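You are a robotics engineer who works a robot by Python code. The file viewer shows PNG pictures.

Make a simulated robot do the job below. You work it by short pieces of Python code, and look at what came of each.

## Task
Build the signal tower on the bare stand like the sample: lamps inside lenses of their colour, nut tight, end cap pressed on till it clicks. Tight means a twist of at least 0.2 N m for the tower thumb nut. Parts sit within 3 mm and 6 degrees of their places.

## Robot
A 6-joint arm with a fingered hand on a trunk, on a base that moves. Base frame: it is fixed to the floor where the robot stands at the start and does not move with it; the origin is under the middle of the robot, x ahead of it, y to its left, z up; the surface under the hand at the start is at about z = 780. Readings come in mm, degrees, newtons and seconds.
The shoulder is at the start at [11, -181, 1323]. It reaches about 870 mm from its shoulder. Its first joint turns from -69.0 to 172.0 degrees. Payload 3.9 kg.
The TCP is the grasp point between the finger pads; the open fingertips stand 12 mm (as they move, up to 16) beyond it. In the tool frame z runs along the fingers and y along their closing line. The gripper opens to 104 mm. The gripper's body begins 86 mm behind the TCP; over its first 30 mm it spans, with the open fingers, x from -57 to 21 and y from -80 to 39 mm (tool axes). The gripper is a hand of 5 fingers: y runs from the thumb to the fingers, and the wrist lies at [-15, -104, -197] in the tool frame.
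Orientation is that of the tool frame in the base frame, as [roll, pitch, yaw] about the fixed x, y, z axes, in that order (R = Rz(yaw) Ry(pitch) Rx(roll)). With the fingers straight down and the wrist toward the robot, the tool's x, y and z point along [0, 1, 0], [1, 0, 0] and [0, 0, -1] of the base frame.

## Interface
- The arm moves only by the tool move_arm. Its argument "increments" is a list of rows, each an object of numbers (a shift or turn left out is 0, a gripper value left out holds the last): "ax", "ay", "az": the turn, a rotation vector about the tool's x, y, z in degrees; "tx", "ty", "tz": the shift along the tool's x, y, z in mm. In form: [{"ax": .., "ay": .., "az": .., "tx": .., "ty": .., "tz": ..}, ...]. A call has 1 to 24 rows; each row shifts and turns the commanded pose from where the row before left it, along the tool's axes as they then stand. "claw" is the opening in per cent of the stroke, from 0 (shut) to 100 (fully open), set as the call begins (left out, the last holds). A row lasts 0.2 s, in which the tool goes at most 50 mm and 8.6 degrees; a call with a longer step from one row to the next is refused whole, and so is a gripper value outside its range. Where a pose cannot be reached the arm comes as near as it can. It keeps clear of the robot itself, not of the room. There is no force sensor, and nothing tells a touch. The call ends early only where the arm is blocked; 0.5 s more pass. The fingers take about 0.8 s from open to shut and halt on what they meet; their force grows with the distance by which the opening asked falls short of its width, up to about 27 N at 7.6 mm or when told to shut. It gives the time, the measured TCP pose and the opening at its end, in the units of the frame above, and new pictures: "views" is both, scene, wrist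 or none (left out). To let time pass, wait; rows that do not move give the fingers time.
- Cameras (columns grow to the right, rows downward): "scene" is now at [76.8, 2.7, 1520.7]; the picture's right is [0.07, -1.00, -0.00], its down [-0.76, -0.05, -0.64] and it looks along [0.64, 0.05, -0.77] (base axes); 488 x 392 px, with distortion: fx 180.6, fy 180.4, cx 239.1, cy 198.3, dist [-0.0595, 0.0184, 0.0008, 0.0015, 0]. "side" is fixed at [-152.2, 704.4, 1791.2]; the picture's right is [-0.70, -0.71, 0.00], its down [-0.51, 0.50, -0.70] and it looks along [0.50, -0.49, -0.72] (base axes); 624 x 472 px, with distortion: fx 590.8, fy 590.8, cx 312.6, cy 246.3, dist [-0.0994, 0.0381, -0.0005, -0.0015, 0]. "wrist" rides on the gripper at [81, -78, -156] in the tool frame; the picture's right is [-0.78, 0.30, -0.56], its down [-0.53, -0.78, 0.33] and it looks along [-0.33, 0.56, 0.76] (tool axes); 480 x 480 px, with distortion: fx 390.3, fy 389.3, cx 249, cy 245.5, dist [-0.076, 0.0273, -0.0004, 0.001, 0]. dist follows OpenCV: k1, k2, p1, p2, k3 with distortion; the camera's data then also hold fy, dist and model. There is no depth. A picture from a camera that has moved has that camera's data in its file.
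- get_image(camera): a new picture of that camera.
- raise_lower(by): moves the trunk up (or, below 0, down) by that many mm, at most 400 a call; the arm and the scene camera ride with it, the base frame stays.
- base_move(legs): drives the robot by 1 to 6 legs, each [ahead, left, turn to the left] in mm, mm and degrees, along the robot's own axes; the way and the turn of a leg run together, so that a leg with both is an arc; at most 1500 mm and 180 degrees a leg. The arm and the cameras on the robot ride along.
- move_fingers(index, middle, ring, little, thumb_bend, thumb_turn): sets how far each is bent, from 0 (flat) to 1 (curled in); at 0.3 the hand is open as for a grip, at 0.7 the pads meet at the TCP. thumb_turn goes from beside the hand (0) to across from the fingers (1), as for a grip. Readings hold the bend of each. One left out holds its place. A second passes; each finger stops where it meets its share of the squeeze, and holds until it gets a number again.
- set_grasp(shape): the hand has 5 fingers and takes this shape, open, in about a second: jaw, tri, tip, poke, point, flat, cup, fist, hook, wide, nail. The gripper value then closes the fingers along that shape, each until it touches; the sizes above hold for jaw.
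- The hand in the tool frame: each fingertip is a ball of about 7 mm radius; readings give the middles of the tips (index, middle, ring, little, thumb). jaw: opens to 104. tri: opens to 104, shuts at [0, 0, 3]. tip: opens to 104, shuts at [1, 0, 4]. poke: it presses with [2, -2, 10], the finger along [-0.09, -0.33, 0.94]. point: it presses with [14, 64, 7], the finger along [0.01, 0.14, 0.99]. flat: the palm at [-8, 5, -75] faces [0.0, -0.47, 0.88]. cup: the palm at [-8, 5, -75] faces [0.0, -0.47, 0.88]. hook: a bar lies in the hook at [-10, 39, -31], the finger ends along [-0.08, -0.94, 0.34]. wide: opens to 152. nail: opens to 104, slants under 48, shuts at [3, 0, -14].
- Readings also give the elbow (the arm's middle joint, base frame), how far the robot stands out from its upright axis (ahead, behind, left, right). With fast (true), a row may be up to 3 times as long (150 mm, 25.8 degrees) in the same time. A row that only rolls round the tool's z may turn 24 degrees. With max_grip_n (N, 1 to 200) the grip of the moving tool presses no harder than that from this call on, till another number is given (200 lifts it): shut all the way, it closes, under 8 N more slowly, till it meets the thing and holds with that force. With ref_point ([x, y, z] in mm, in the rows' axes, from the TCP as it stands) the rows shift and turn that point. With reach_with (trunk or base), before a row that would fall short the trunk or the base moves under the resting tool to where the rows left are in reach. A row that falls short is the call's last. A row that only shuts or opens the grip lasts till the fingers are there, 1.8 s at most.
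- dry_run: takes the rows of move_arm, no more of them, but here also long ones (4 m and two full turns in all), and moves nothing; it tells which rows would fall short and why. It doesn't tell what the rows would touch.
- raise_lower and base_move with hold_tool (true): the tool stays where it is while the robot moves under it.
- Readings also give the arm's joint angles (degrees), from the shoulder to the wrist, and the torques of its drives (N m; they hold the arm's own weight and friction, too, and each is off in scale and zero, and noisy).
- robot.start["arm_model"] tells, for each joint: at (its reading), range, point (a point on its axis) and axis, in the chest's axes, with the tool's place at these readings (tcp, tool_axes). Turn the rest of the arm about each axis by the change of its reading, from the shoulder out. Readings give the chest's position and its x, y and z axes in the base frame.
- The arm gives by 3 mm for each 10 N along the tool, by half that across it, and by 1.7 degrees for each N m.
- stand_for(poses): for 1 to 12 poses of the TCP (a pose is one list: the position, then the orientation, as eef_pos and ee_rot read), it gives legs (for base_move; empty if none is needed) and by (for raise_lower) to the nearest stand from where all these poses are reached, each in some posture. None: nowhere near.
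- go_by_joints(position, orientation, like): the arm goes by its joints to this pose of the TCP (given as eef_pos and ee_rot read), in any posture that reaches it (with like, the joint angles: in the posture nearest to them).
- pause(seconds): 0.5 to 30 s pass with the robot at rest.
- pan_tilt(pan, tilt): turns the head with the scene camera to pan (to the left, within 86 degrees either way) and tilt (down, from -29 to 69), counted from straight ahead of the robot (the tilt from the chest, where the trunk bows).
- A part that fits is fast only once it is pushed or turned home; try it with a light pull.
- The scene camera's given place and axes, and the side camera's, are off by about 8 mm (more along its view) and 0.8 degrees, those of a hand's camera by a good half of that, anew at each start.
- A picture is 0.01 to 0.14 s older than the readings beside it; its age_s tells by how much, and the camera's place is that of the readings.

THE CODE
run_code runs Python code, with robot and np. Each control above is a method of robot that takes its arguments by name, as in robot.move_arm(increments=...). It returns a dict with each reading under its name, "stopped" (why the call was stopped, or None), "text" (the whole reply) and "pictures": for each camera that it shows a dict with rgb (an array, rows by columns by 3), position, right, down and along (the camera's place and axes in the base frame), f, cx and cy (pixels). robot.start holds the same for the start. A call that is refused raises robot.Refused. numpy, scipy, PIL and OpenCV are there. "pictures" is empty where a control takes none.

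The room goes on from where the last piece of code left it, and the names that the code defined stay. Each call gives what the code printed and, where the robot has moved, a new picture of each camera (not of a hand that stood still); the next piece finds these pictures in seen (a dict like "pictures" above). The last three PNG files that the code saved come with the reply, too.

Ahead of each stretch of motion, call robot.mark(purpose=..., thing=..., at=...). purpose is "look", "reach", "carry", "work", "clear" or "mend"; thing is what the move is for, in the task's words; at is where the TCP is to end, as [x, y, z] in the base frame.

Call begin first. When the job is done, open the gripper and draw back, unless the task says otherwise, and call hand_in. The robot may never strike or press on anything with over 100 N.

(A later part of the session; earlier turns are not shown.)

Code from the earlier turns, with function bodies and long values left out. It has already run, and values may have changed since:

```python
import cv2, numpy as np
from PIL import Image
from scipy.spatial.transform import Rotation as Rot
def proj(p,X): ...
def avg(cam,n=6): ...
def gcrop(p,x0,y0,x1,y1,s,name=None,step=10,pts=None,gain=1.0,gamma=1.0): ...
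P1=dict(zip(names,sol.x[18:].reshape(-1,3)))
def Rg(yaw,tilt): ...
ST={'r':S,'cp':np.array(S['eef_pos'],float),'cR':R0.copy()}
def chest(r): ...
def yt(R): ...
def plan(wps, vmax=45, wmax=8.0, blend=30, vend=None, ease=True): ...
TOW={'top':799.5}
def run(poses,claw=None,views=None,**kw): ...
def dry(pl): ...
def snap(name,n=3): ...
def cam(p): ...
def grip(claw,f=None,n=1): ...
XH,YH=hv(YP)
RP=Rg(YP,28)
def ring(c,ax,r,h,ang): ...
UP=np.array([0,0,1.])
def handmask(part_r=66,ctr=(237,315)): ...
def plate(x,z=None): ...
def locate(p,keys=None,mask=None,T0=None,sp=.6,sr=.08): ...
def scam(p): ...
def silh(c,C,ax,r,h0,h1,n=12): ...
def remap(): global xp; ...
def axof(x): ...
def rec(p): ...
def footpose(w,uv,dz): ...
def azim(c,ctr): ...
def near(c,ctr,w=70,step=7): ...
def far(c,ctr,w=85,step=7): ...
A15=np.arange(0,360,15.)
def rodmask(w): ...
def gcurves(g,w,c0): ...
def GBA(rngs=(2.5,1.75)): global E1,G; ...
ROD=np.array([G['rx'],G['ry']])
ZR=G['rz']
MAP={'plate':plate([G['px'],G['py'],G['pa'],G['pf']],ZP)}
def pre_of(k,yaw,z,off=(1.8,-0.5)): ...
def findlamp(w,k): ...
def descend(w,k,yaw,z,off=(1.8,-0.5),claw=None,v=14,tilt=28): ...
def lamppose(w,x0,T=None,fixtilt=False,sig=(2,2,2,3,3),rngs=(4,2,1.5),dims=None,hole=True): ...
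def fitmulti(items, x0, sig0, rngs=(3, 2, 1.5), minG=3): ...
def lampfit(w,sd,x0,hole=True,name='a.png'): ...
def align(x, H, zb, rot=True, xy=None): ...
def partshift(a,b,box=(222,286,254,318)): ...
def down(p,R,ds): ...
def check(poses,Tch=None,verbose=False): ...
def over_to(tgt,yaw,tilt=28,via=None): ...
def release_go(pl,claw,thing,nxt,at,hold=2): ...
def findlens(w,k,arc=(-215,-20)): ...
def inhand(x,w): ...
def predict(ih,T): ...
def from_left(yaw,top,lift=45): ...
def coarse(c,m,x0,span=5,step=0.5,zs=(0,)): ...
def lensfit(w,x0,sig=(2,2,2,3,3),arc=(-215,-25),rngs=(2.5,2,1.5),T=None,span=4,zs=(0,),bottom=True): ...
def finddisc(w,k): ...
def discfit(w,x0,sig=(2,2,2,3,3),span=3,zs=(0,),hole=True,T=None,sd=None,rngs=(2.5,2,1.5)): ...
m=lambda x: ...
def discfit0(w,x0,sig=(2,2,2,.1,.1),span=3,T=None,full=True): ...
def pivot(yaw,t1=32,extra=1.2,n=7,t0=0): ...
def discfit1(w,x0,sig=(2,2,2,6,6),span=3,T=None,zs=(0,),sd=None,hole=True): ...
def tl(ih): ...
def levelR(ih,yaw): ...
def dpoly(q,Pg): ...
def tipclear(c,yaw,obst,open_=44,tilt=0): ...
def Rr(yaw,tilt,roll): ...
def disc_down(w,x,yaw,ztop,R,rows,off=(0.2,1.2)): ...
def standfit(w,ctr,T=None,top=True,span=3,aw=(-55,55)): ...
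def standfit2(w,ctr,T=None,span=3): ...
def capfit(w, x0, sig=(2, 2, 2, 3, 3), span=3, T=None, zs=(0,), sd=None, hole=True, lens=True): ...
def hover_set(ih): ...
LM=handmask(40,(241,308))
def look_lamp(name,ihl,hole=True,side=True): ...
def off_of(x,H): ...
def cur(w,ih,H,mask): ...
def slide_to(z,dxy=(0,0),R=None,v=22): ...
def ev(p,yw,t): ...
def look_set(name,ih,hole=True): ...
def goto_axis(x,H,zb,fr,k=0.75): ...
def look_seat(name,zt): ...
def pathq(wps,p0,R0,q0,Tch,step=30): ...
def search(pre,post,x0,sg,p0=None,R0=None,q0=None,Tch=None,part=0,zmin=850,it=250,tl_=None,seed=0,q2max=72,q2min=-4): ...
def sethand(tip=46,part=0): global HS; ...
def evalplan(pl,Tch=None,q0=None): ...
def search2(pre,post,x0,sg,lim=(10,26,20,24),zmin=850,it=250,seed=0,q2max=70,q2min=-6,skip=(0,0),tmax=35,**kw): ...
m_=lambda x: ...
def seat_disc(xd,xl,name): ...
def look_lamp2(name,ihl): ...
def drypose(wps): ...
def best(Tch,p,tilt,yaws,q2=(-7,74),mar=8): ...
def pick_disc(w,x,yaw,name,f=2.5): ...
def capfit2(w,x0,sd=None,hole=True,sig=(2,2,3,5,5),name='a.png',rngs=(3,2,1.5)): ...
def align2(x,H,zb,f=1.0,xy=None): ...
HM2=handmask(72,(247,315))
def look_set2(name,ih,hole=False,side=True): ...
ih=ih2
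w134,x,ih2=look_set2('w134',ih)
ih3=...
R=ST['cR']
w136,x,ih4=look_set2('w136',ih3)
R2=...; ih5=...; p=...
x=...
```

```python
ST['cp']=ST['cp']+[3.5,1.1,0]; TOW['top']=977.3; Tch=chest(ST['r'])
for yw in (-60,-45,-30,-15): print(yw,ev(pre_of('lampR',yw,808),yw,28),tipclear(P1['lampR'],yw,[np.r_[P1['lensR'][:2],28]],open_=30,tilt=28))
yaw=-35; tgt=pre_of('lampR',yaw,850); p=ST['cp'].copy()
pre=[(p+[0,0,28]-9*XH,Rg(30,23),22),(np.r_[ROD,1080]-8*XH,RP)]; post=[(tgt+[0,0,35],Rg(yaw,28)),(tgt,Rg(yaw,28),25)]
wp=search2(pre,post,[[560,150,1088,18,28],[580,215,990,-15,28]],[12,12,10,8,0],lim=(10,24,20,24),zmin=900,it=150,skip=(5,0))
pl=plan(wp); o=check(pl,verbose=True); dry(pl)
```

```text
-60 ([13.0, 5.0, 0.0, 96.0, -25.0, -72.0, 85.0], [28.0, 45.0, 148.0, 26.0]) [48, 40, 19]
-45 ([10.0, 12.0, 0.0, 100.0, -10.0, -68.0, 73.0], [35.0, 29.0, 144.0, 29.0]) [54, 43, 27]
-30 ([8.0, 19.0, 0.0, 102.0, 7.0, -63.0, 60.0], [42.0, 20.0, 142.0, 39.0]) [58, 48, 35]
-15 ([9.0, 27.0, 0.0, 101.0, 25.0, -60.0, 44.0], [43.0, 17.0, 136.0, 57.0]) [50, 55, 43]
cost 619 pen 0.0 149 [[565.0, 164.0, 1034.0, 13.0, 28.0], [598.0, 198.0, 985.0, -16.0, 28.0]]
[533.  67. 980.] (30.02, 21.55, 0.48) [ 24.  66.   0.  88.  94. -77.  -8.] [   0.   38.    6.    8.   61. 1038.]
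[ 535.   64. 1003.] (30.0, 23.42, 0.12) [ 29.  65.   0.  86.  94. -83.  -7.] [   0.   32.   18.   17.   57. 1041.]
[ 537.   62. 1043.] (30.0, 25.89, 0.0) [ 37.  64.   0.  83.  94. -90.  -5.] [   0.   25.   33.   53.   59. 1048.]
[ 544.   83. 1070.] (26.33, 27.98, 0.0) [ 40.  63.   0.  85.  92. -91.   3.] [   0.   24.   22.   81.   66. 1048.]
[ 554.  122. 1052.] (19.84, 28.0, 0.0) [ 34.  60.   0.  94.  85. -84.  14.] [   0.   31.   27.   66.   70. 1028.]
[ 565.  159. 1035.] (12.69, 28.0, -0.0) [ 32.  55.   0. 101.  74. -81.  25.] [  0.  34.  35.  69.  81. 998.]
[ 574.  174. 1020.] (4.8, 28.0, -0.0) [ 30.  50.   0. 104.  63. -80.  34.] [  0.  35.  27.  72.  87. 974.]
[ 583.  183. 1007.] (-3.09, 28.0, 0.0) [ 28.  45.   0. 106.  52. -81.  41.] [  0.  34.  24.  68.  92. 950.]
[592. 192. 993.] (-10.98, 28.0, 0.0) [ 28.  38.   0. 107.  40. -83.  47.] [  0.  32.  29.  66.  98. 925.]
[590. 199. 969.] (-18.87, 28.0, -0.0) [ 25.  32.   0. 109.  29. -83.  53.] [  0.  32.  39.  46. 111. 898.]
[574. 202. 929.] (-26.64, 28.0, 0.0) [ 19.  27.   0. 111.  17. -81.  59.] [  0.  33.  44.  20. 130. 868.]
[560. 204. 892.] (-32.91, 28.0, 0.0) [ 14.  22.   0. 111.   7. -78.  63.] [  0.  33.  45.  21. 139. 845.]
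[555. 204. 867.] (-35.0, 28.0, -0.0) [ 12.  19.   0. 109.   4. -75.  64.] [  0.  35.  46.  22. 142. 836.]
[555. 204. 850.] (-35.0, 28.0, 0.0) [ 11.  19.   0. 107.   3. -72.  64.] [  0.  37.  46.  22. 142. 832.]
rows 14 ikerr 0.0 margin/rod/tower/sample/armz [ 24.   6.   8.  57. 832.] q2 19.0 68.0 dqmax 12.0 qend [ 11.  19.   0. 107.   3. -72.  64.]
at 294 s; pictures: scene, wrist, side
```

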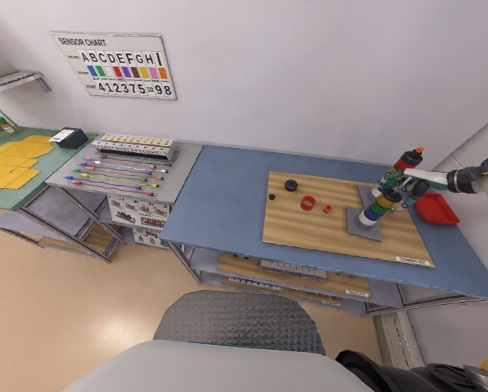

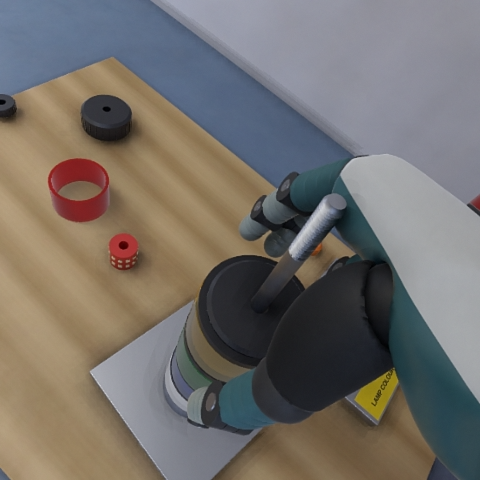

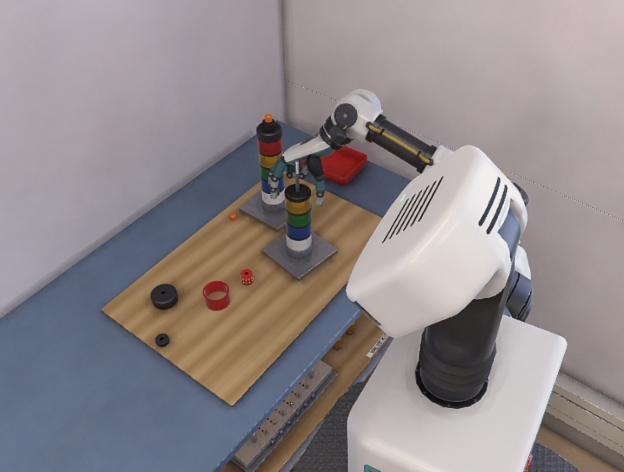

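```python
yaw=-42; tgt=pre_of('lampR',yaw,850); post=[(tgt+[2,2,35],Rg(yaw,28)),(tgt,Rg(yaw,28),25)]
wp=[pre[0],(np.r_[ROD,1088]-8*XH,RP),([562,160,1072],Rg(15,28)),([595,212,985],Rg(-20,28))]+post
o,_=evalplan(plan(wp,vmax=10,wmax=2)); print(o[:,2].round(),o[:,3].round())
pl=plan(wp); o=check(pl); dry(pl); assert o[2:,2].min()>22 and o[2:,3].min()>20
robot.mark(purpose='reach',thing='red lamp',at=[float(v) for v in pre_of('lampR',yaw,807)])
run(pl); MAP.pop('lampR',None)
w140=snap('w140'); i=findlamp(w140,'lampR'); gcrop(w140,170,260,300,400,6,'a.png',pts=i['fit'])
```

```text
[ 5. 12. 18. 26. 32. 33. 33. 33. 34. 34. 33. 30. 28. 28. 30. 34. 41. 48.
 55. 58. 60. 60. 58. 54. 50. 47. 44. 41. 39. 38. 38. 38. 39. 41. 43. 46.
 48. 51. 53. 54. 54. 54. 53. 51. 51. 51. 51. 51. 51. 52. 51.] [ 8. 12. 18. 26. 35. 44. 53. 62. 72. 81. 90. 94. 95. 93. 92. 91. 91. 92.
 93. 94. 95. 95. 94. 94. 91. 88. 85. 83. 80. 78. 76. 74. 73. 72. 71. 69.
 65. 60. 55. 48. 42. 36. 31. 28. 27. 27. 27. 27. 27. 28. 27.]
rows 15 ikerr 0.0 margin/rod/tower/sample/armz [ 21.   6.   8.  57. 826.] q2 15.0 68.0 dqmax 13.0 qend [ 12.  15.   0. 106.  -5. -74.  69.]
t 297.3 stop None pos [553.1, 202.3, 851.9] ytr (-41.91, 28.0, -0.18) err [-2.  -2.2  1.9] w 81.7 q [11.4, 15.4, 0.0, 107.6, -4.5, -75.2, 69.1] ch [-58.4, 392.4, 1211.1]
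lampR [556.06 206.07] [ 0.1 -0.1] 45 0.18
at 297 s; pictures: scene, wrist, side, a.png
```

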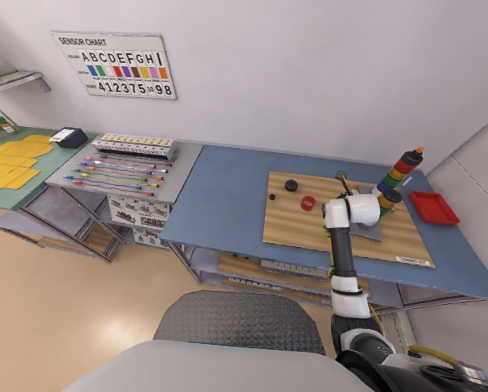

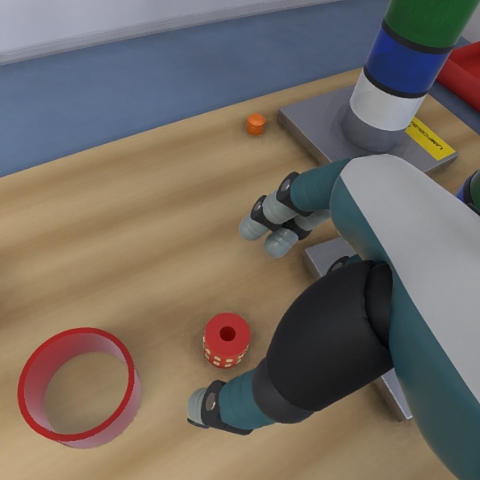

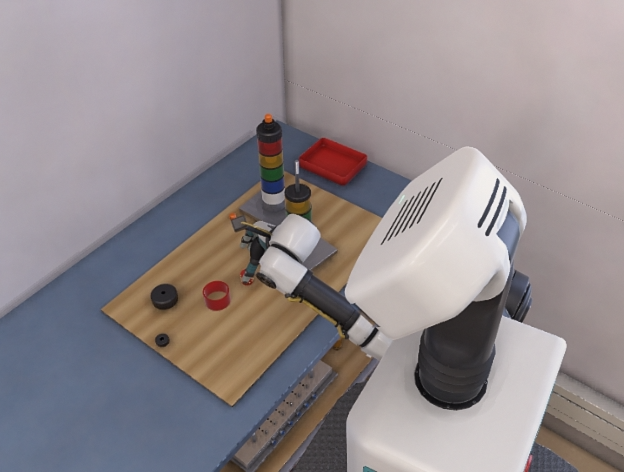

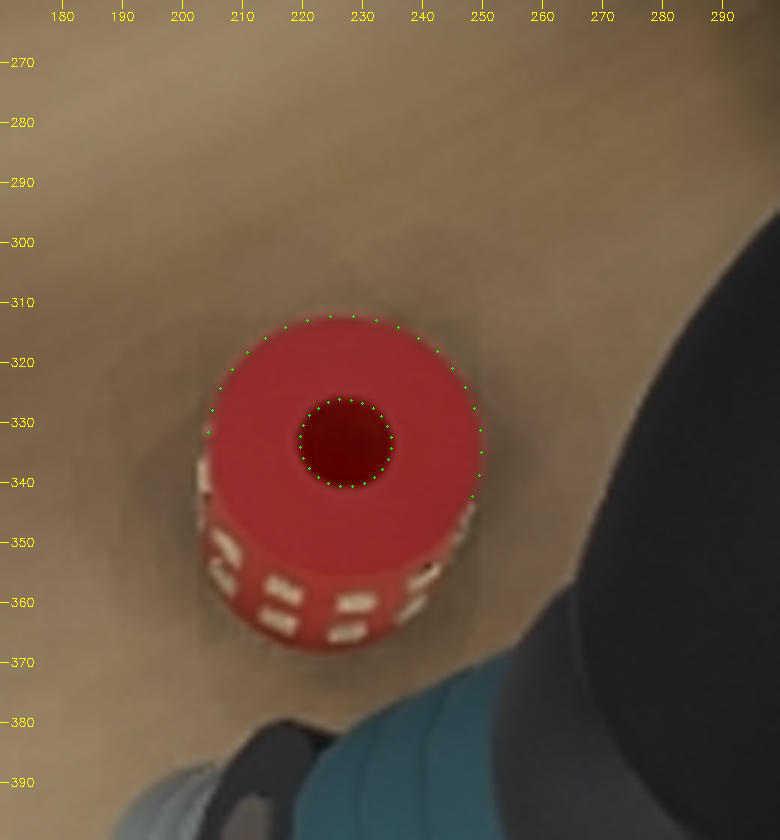

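```python
descend(w140,'lampR',yaw,807,claw=42)
grip(0,4,n=2)
w141=snap('w141'); x=lamppose(w141,np.r_[P1['lampR'],0,0]); gcrop(w141,180,250,300,380,6,'b.png',pts=w141['fi']['fit'])
ihl=inhand(x,w141); print(tl(ihl)); top=np.r_[ROD,ZR+6+25]-RP@ihl[0]-[0.4,0.3,0]; print(top)
p=ST['cp'].copy(); assert 12<ST['r']['grip_width']<24 and w141['fi']['n']>80
pl=plan([(p+[2,3,55],Rg(yaw,28),25),([595,212,985],Rg(-20,28)),([562,155,top[2]+10],Rg(15,28)),(top+[0,0,7],RP,35),(top,RP,15)]); o=check(pl); dry(pl); assert o[:,1].min()>10 and o[:,2].min()>20 and o[:,3].min()>18
robot.mark(purpose='carry',thing='red lamp',at=[float(top[0]),float(top[1]),997.0])
run(pl)
w142,x,ihl=look_lamp2('w142',ihl); print(tl(ihl))
```

```text
t 298.6 stop None pos [553.9, 204.5, 807.6] ytr (-41.86, 28.0, -0.26) err [-3.3 -1.4  1.4] w 41.4 q [9.5, 13.5, 0.0, 101.4, -6.7, -67.2, 69.9] ch [-58.4, 392.6, 1211.1]
t 300.2 stop None pos [553.9, 204.4, 807.9] ytr (-41.86, 28.0, -0.26) err [-3.3 -1.5  1.7] w 16.6 q [9.5, 13.5, 0.0, 101.4, -6.7, -67.2, 69.9] ch [-58.5, 392.6, 1211.1]
[0.62, 0.62, 0.97, 0.98, 0.63, 1.0] [[9.5, 16.4, 3.5], [-8.2, 15.8, 3.5], [-24.6, -7.5, -59.0], [-36.4, -8.6, -63.3], [0.1, -18.0, 2.8]]
lamp [ 5.5624e+02  2.0486e+02  8.1230e+02  2.1000e-01 -7.1000e-01  4.4900e+00
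  1.2950e+01] rel [2.06 0.61 4.41] 102 0.08 [0.19 0.15 0.5  0.62 0.6 ]
(array([ 3.69,  1.12, -3.04]), array([27.57,  0.46]))
[ 534.20910376   64.81419558 1081.40217471]
rows 14 ikerr 0.0 margin/rod/tower/sample/armz [ 19.  36.  29.  73. 823.] q2 14.0 63.0 dqmax 13.0 qend [ 43.  63.   0.  81.  94. -96.  -2.]
t 303.5 stop None pos [533.9, 63.5, 1082.6] ytr (30.15, 28.1, -0.09) err [-0.3 -1.3  1.2] w 16.1 q [42.9, 64.1, 0.0, 82.1, 94.8, -95.4, -1.0] ch [-57.7, 390.7, 1212.2]
locate [-0.31  0.01  0.25 -0.02  0.   -0.03] n 181 med 0.07 sd [0.27 0.2  0.21] -> [ 534.2    64.01 1082.71]
bias [ 534.2   64.8 1081.4] [-0.01 -0.81  1.31] rot [0.15 0.07 0.11] [10.7, 12.71, 0.09, 3.71, -0.05, 0.6, 0.07]
lamp [ 535.29   66.22 1085.02    2.48   -5.24   -1.75] rel [1.09 2.21 2.31] 130 0.5 [0.14 0.1  0.35 0.31 0.44 0.32] bottom-rod [-0.45  1.24  5.32] tilt xh,y (np.float64(-5.76), np.float64(-0.47))
(array([ 2.29,  2.05, -1.39]), array([22.4 , -0.47]))
at 303 s; pictures: scene, wrist, side, b.png, a.png
```

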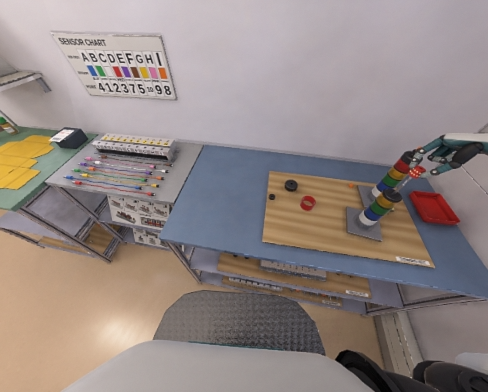

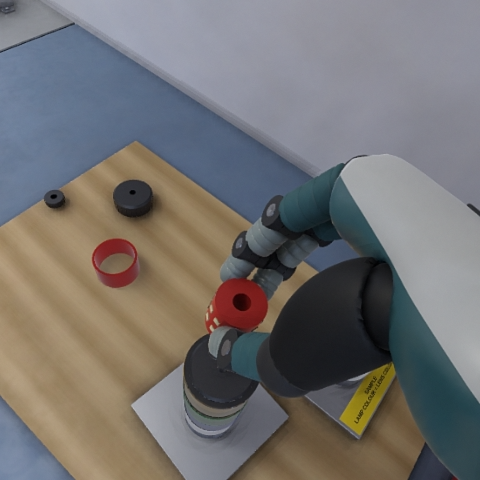

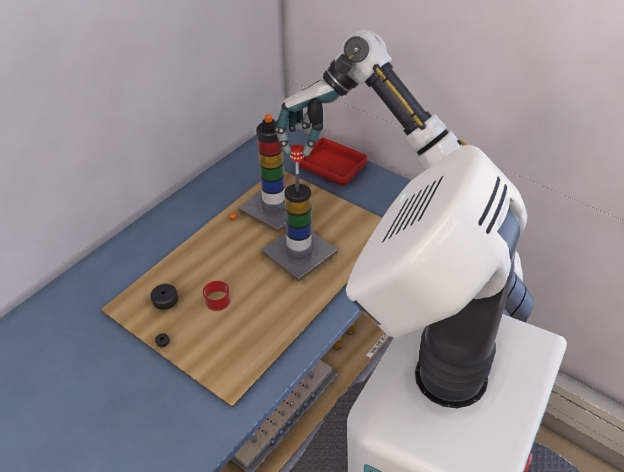

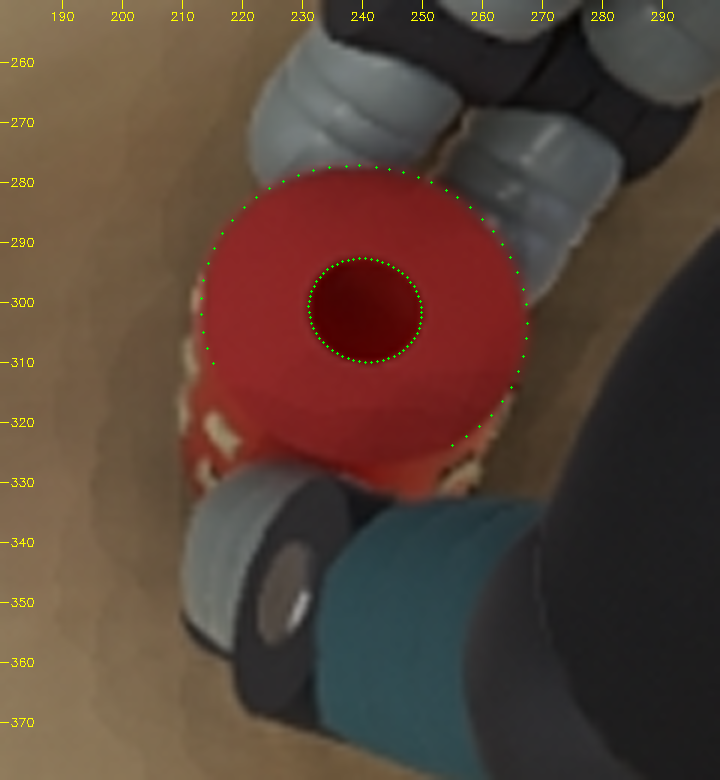

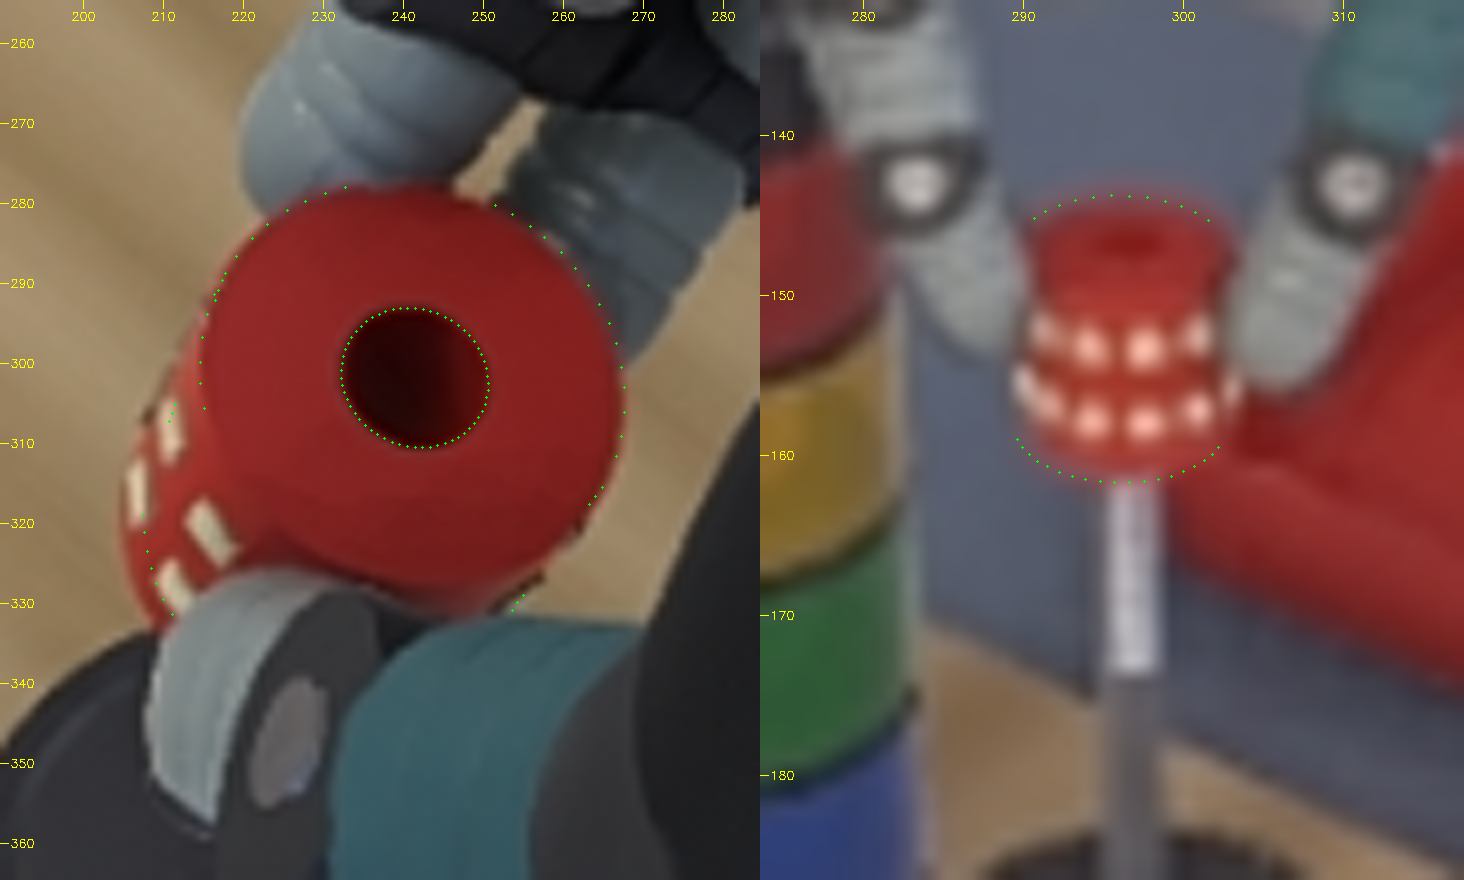

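```python
sd=avg('side',8)
for t,ty in ((-8,0),(-10,0),(-12,0),(-10,2),(-10,-2)):
    x0=x.copy(); x0[3:5]=(t*XH[:2]+ty*YH[:2]); xx=lampfit(w142,sd,x0)
x0=x.copy(); x0[3:5]=-10*XH[:2]; xx=lampfit(w142,sd,x0); xx=lampfit(w142,sd,xx)
```

```text
lamp [ 5.34670e+02  6.57600e+01  1.08659e+03  5.82000e+00 -6.18000e+00
 -7.70000e-01] rel [0.48 1.75 3.88] 130 0.26 [0.12 0.09 0.29 0.24 0.39 0.27] bottom-rod [-2.51  1.18  7.04] tilt xh,y (np.float64(-8.2), np.float64(1.93))
lamp [ 5.34710e+02  6.57900e+01  1.08648e+03  5.30000e+00 -8.18000e+00
 -9.60000e-01] rel [0.52 1.78 3.77] 129 0.34 [0.13 0.09 0.31 0.28 0.6  0.28] bottom-rod [-2.23  2.07  7.02] tilt xh,y (np.float64(-9.65), np.float64(0.48))
lamp [ 5.34750e+02  6.58100e+01  1.08639e+03  5.29000e+00 -8.29000e+00
 -1.02000e+00] rel [0.55 1.8  3.68] 128 0.37 [0.13 0.09 0.31 0.29 0.62 0.29] bottom-rod [-2.19  2.15  6.93] tilt xh,y (np.float64(-9.74), np.float64(0.41))
lamp [ 5.34640e+02  6.57400e+01  1.08667e+03  5.81000e+00 -6.03000e+00
 -6.80000e-01] rel [0.45 1.73 3.96] 131 0.29 [0.12 0.09 0.3  0.24 0.38 0.27] bottom-rod [-2.53  1.1   7.12] tilt xh,y (np.float64(-8.07), np.float64(2.0))
lamp [ 5.34670e+02  6.57600e+01  1.08659e+03  5.71000e+00 -6.51000e+00
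 -7.90000e-01] rel [0.47 1.75 3.88] 129 0.26 [0.12 0.09 0.29 0.25 0.46 0.27] bottom-rod [-2.46  1.32  7.05] tilt xh,y (np.float64(-8.43), np.float64(1.68))
lamp [ 5.34710e+02  6.57900e+01  1.08648e+03  5.30000e+00 -8.18000e+00
 -9.60000e-01] rel [0.52 1.78 3.77] 129 0.34 [0.13 0.09 0.31 0.28 0.6  0.28] bottom-rod [-2.23  2.07  7.02] tilt xh,y (np.float64(-9.65), np.float64(0.48))
lamp [ 5.34670e+02  6.57600e+01  1.08661e+03  5.74000e+00 -6.46000e+00
 -7.60000e-01] rel [0.47 1.75 3.9 ] 129 0.27 [0.12 0.09 0.29 0.25 0.48 0.27] bottom-rod [-2.48  1.3   7.07] tilt xh,y (np.float64(-8.4), np.float64(1.73))
at 303 s; pictures: a.png
```

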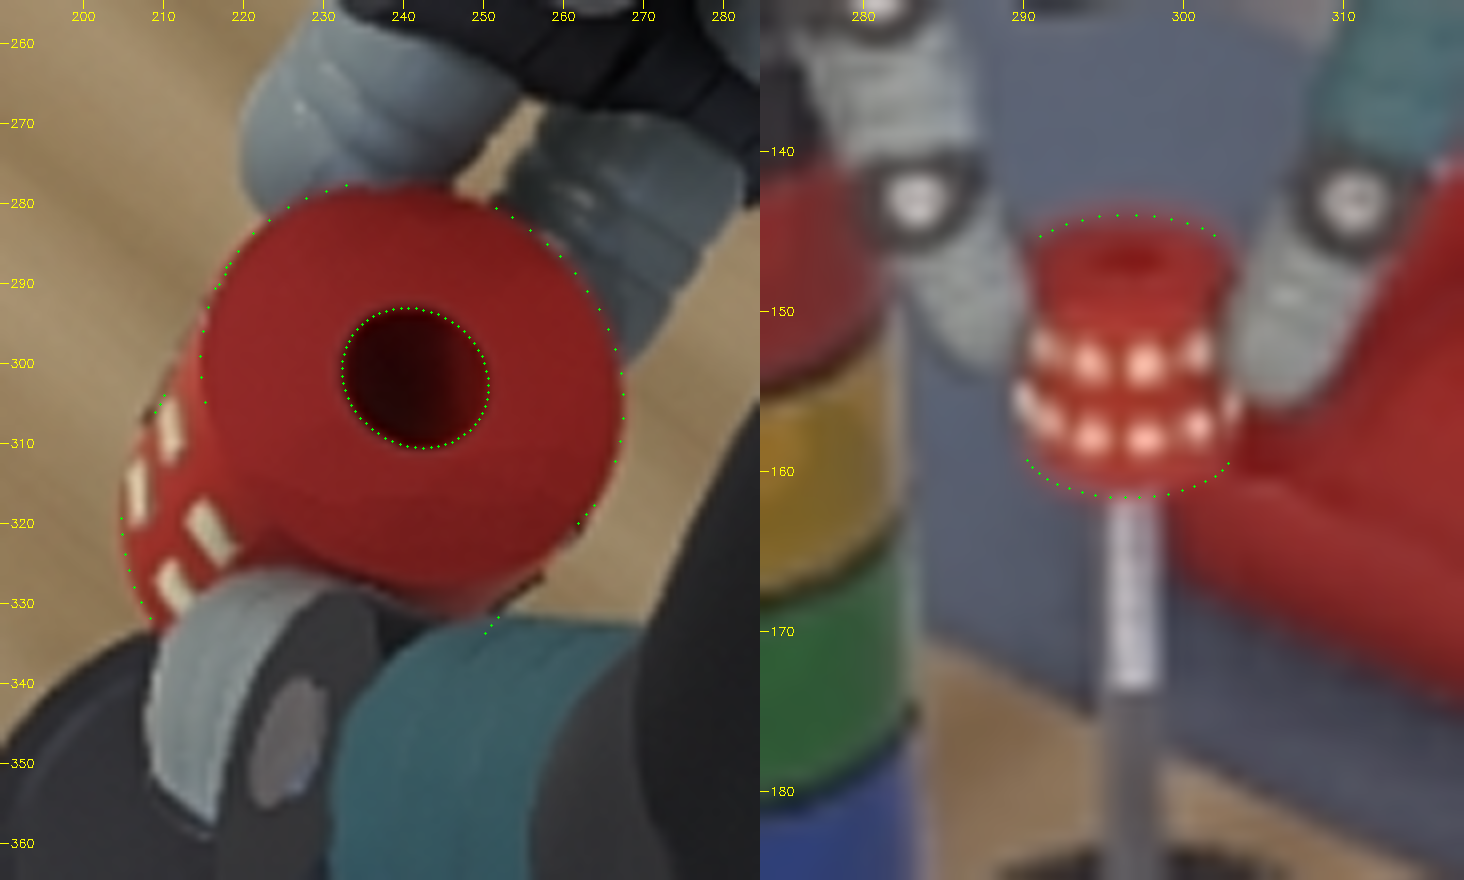

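```python
x=np.r_[534.68,65.77,1086.57,5.6,-6.9]; ihl=inhand(x,w142)
p,R=align(x,25,ZR+2.5); print(p,yt(R)); pl=plan([(p,R)],vmax=8,wmax=5,ease=False); check(pl); dry(pl); run(pl)
w143=snap('w143'); BOX=(205,285,232,325); partshift(w142,w143,box=BOX); locate(w143,mask=LM); rec(w143); xp=predict(ihl,w143['TL']); print('pred',off_of(xp,25).round(2)); x=lampfit(w143,avg('side',8),xp)
```

```text
[ 534.68706582   65.6882126  1077.28348017] (30.11, 19.25, 1.38)
rows 2 ikerr 0.0 margin/rod/tower/sample/armz [  23.   36.   87.   75. 1061.] q2 64.0 67.0 dqmax 4.0 qend [ 37.  67.   0.  90.  92. -88.  -2.]
t 304.2 stop None pos [534.1, 65.2, 1080.4] ytr (30.44, 19.1, 1.32) err [-0.6 -0.5  3.1] w 16.1 q [37.4, 67.5, 0.0, 90.2, 92.1, -89.1, -2.0] ch [-58.2, 391.3, 1210.6]
shift px [ 0.02 -0.12] 0.973
locate [-0.65  0.59  0.5   0.02  0.03 -0.05] n 192 med 0.07 sd [0.27 0.2  0.2 ] -> [ 534.77   65.52 1079.16]
bias [ 534.7   65.7 1077.3] [ 0.08 -0.17  1.88] rot [-0.18 -0.01  0.51] [9.86, 13.76, -0.1, 2.65, -0.12, 0.72, -0.03]
pred [0.24 0.35]
lamp [ 5.34610e+02  6.76500e+01  1.08332e+03  3.60000e-01  1.34000e+00
 -3.30000e-01] rel [-0.16  2.14  4.15] 131 0.25 [0.15 0.05 0.28 0.24 0.37 0.25] bottom-rod [-0.21 -0.19  3.5 ] tilt xh,y (np.float64(0.98), np.float64(0.98))
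at 304 s; pictures: scene, wrist, side, a.png
```

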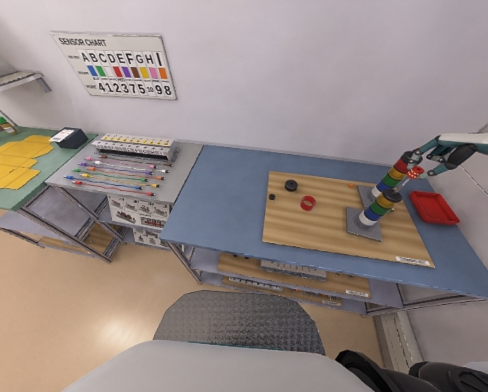

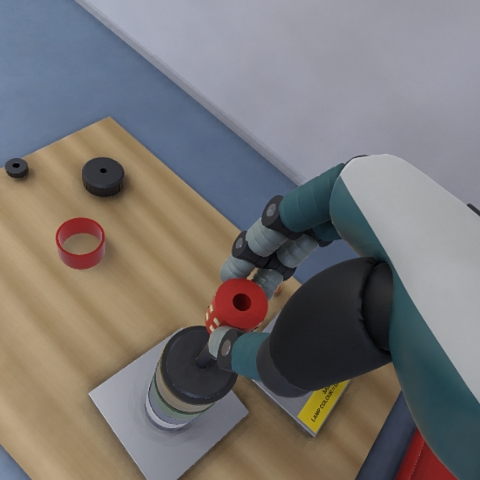

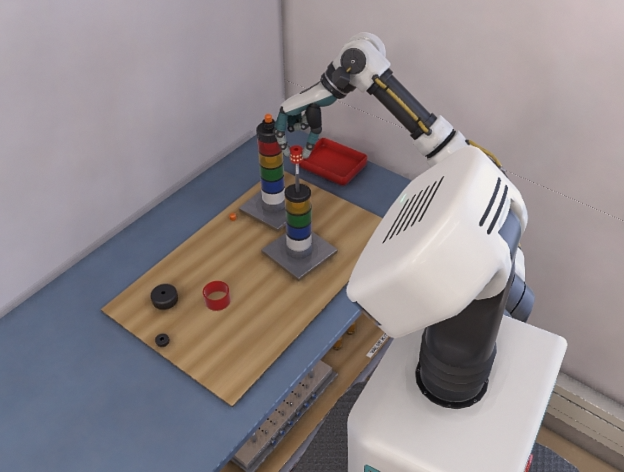

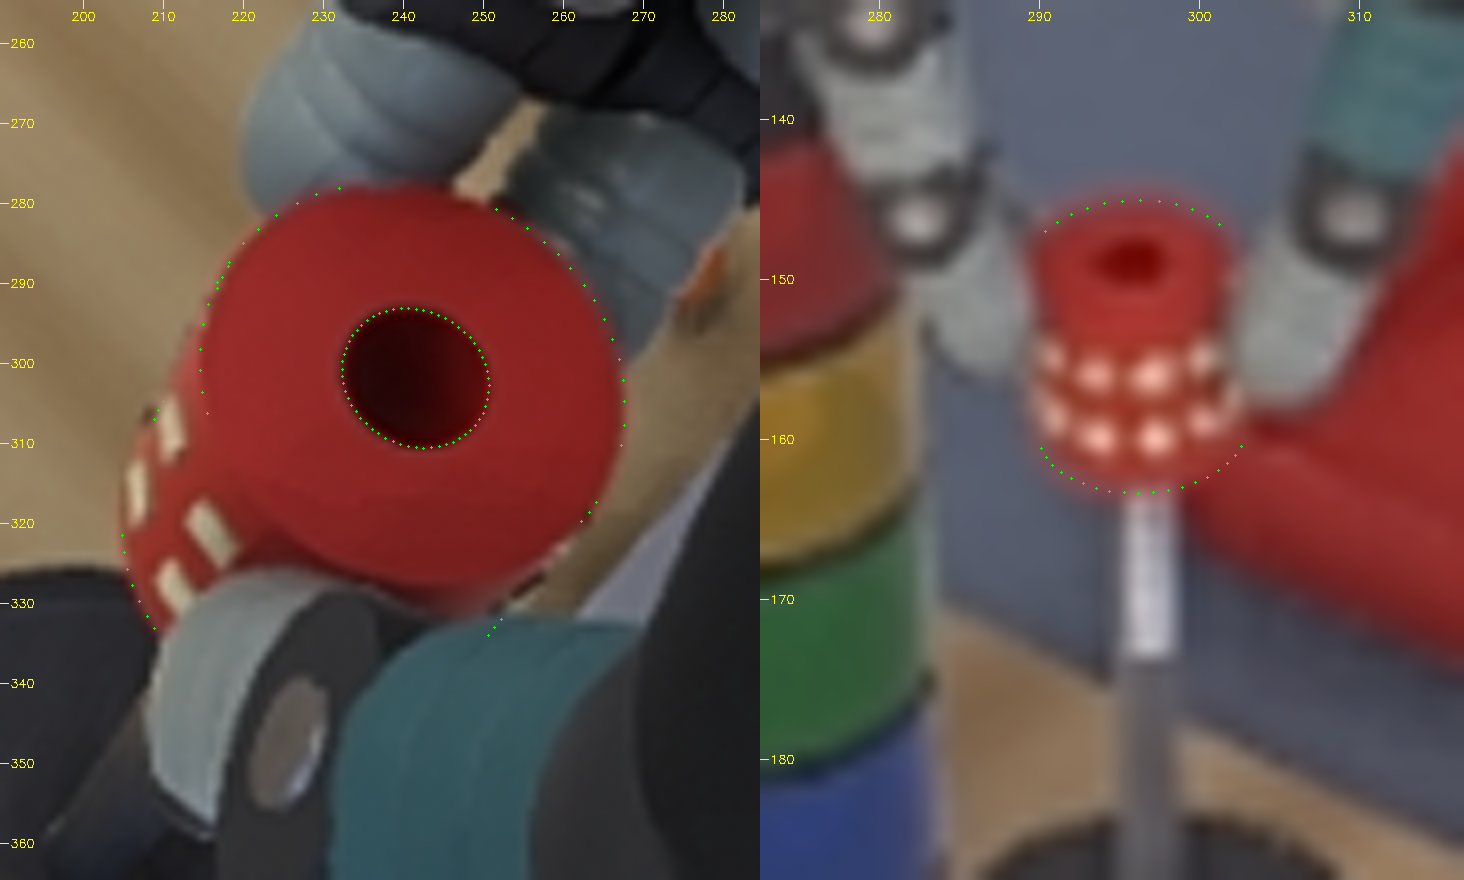

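```python
x=(x[:5]+xp)/2; ihl=inhand(x,w143)
goto_axis(x,25,ZR-5,[.82,.62,.45,.25,0],k=.7)
w144=snap('w144'); s=partshift(w143,w144,box=(215,285,240,322)); x=cur(w144,ihl,25,LM)
if np.linalg.norm(s)<2:
    goto_axis(x,25,1027.5,[.85,.55,.2,0],k=.7); w145=snap('w145'); s=partshift(w143,w145,box=(207,290,230,325)); x=cur(w145,ihl,25,LM)
    gcrop(w145,190,255,285,355,9,'a.png',pts=proj(cam(dict(w145,T=w145['TL'])),np.vstack([ring(np.r_[ROD,ZR],UP,3,0,A15),ring(np.r_[ROD,x[2]],UP,4.5,0,A15)])))
```

```text
t 305.6 stop None pos [533.9, 65.6, 1070.5] ytr (30.74, 19.0, 1.32) err [-0.8 -0.   1.5] w 16.1 q [35.4, 68.0, 0.0, 90.6, 92.7, -87.3, -2.5] ch [-57.8, 391.2, 1210.6]
shift px [ 0.03 -0.03] 0.998
locate [-0.48  0.65  0.72 -0.05  0.04  0.  ] n 191 med 0.07 sd [0.26 0.2  0.21] -> [ 534.91   66.17 1070.09]
bias [ 534.7   65.6 1069. ] [0.24 0.54 1.05] rot [-0.12 -0.01  0.56] [9.65, 14.2, 0.05, 3.01, -0.15, 0.7, -0.04]
bottom-rod [0.16 0.76] zb 1049.0
t 306.8 stop None pos [535.6, 65.9, 1048.8] ytr (30.74, 19.0, 1.32) err [1.  0.8 1.2] w 15.9 q [31.8, 68.5, 0.0, 90.3, 93.3, -84.0, -4.2] ch [-57.9, 391.2, 1210.6]
shift px [ 0.16 -0.02] 0.96
locate [-1.37 -0.3   0.16 -0.03  0.01 -0.04] n 188 med 0.07 sd [0.23 0.17 0.19] -> [ 535.8    64.57 1048.6 ]
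bias [ 534.6   65.1 1047.6] [ 1.24 -0.53  1.05] rot [-0.14 -0.05  0.58] [9.9, 14.59, -0.01, 2.25, -0.62, 0.67, -0.11]
bottom-rod [ 1.07 -0.85] zb 1027.5
at 307 s; pictures: scene, wrist, side, a.png
```

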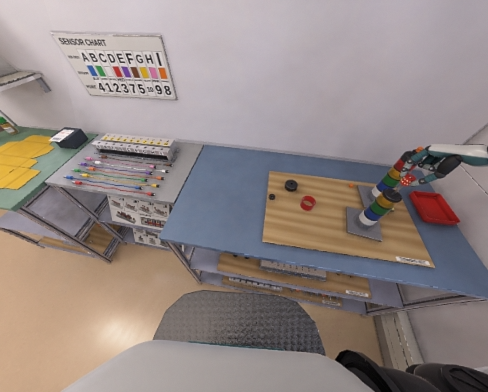

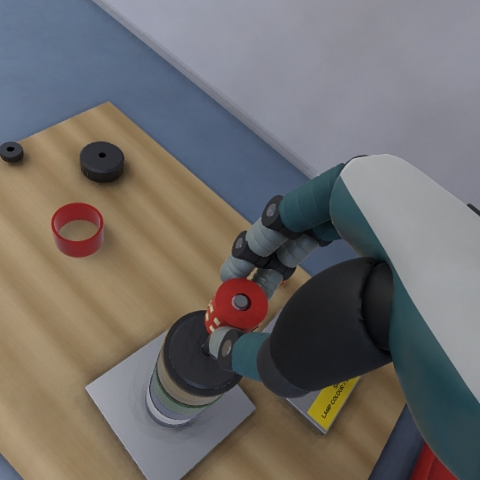

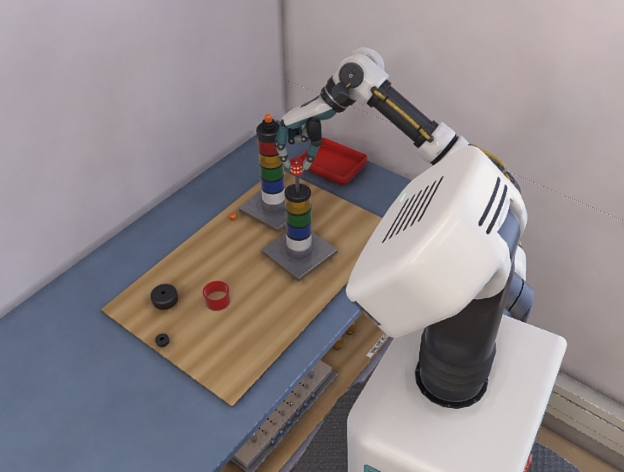

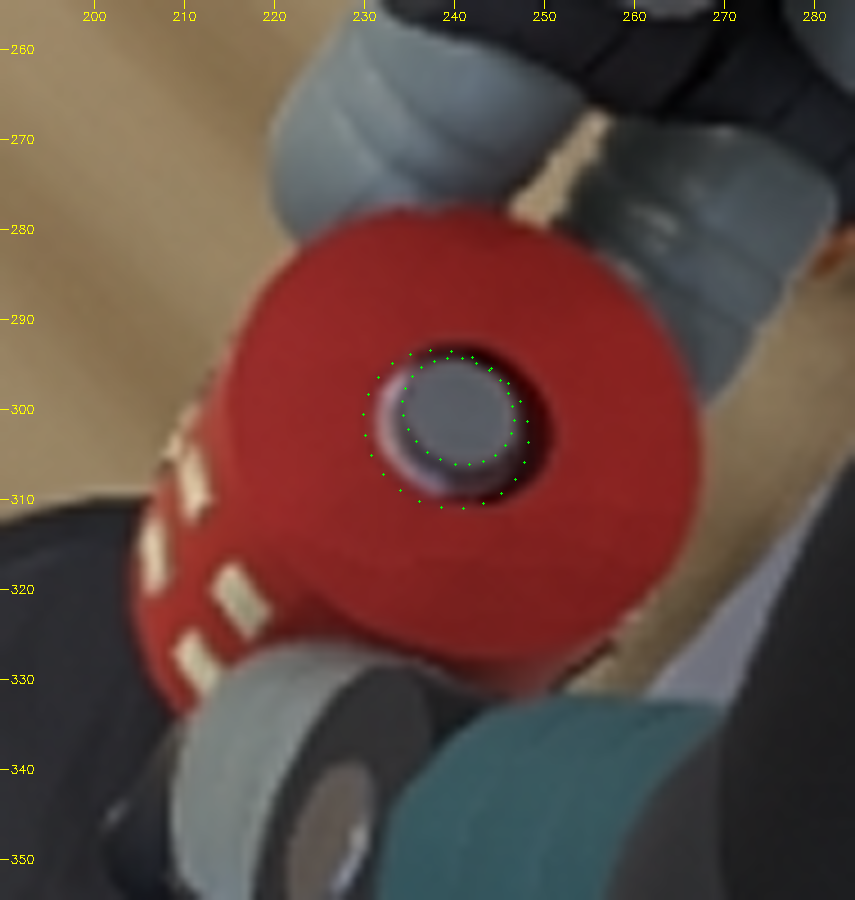

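```python
p=ST['cp']+[-1.0,0.85,0]; run(down(p,R,[0.4,1.8,3.5,5,7]))
w146=snap('w146'); s=partshift(w145,w146,box=(207,290,228,325)); x=cur(w146,ihl,25,LM)
gcrop(w146,190,255,285,355,9,'a.png',pts=proj(cam(dict(w146,T=w146['TL'])),ring(np.r_[ROD,x[2]],UP,4.5,0,A15)))
if x[2]-25<1021.6 and np.linalg.norm(s)<1.3:
    d=off_of(x,25); slide_to(ST['cp'][2]-(x[2]-25-977.0),-0.5*d)
    w147=snap('w147'); x=cur(w147,ihl,25,LM)
    if abs(x[2]-25-977.0)<2.5:
        robot.mark(purpose='clear',thing='red lamp',at=[float(v) for v in ST['cp']]); grip(72)
        w148=snap('w148'); sd=avg('side',6); u=proj(scam(sd),np.r_[ROD,980])[0].astype(int)
        Image.fromarray(np.hstack([gcrop(w148,180,255,300,375,6,gamma=.7),gcrop(sd,u[0]-22,u[1]-20,u[0]+23,u[1]+25,16,gamma=.7)])).save('b.png')
```

```text
t 308.1 stop None pos [533.8, 65.3, 1041.7] ytr (30.74, 19.0, 1.32) err [ 0.2 -0.6  1.1] w 15.9 q [29.6, 69.4, 0.0, 91.1, 94.2, -82.0, -4.4] ch [-57.9, 391.0, 1210.6]
shift px [0.69 0.48] 0.932
locate [ 0.07  0.67  0.57 -0.04  0.12 -0.02] n 189 med 0.07 sd [0.24 0.16 0.19] -> [ 534.31   65.72 1041.11]
bias [ 533.6   65.9 1040.6] [ 0.75 -0.23  0.56] rot [-0.08 -0.05  0.58] [9.51, 14.12, 0.08, 2.31, -0.3, 0.56, -0.03]
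bottom-rod [-0.42  0.32] zb 1020.0
rows 5 ikerr 0.0 margin/rod/tower/sample/armz [  35.    9.   14.   62. 1050.] q2 69.0 69.0 dqmax 2.0 qend [ 24.  69.   0.  90.  94. -76.  -8.]
t 309.5 stop None pos [534.2, 66.2, 998.6] ytr (30.2, 19.3, 1.13) err [0.4 0.4 1.1] w 16.3 q [23.4, 68.9, 0.0, 90.9, 94.0, -76.3, -6.8] ch [-57.9, 391.2, 1210.6]
locate [-0.68  0.1  -0.25 -0.06 -0.04 -0.08] n 174 med 0.06 sd [0.19 0.12 0.16] -> [534.98  65.56 998.09]
bias [533.8  65.8 997.5] [ 1.21 -0.22  0.55] rot [-0.03  0.12  0.13] [8.92, 15.21, -0.29, 2.59, -0.15, 0.71, -0.07]
bottom-rod [0.19 0.19] zb 977.0
t 311.0 stop None pos [534.2, 66.1, 998.7] ytr (30.1, 19.3, 1.13) err [0.4 0.3 1.2] w 73.8 q [23.4, 68.9, 0.0, 90.8, 94.0, -76.3, -6.8] ch [-57.9, 391.2, 1210.6]
[0.41, 0.41, 0.95, 0.96, 0.42, 0.99] [[8.7, 45.2, 4.1], [-9.2, 44.7, 3.5], [-25.9, -7.7, -55.6], [-36.1, -8.1, -62.2], [0.0, -45.4, 3.3]]
at 311 s; pictures: scene, wrist, side, a.png, b.png
```

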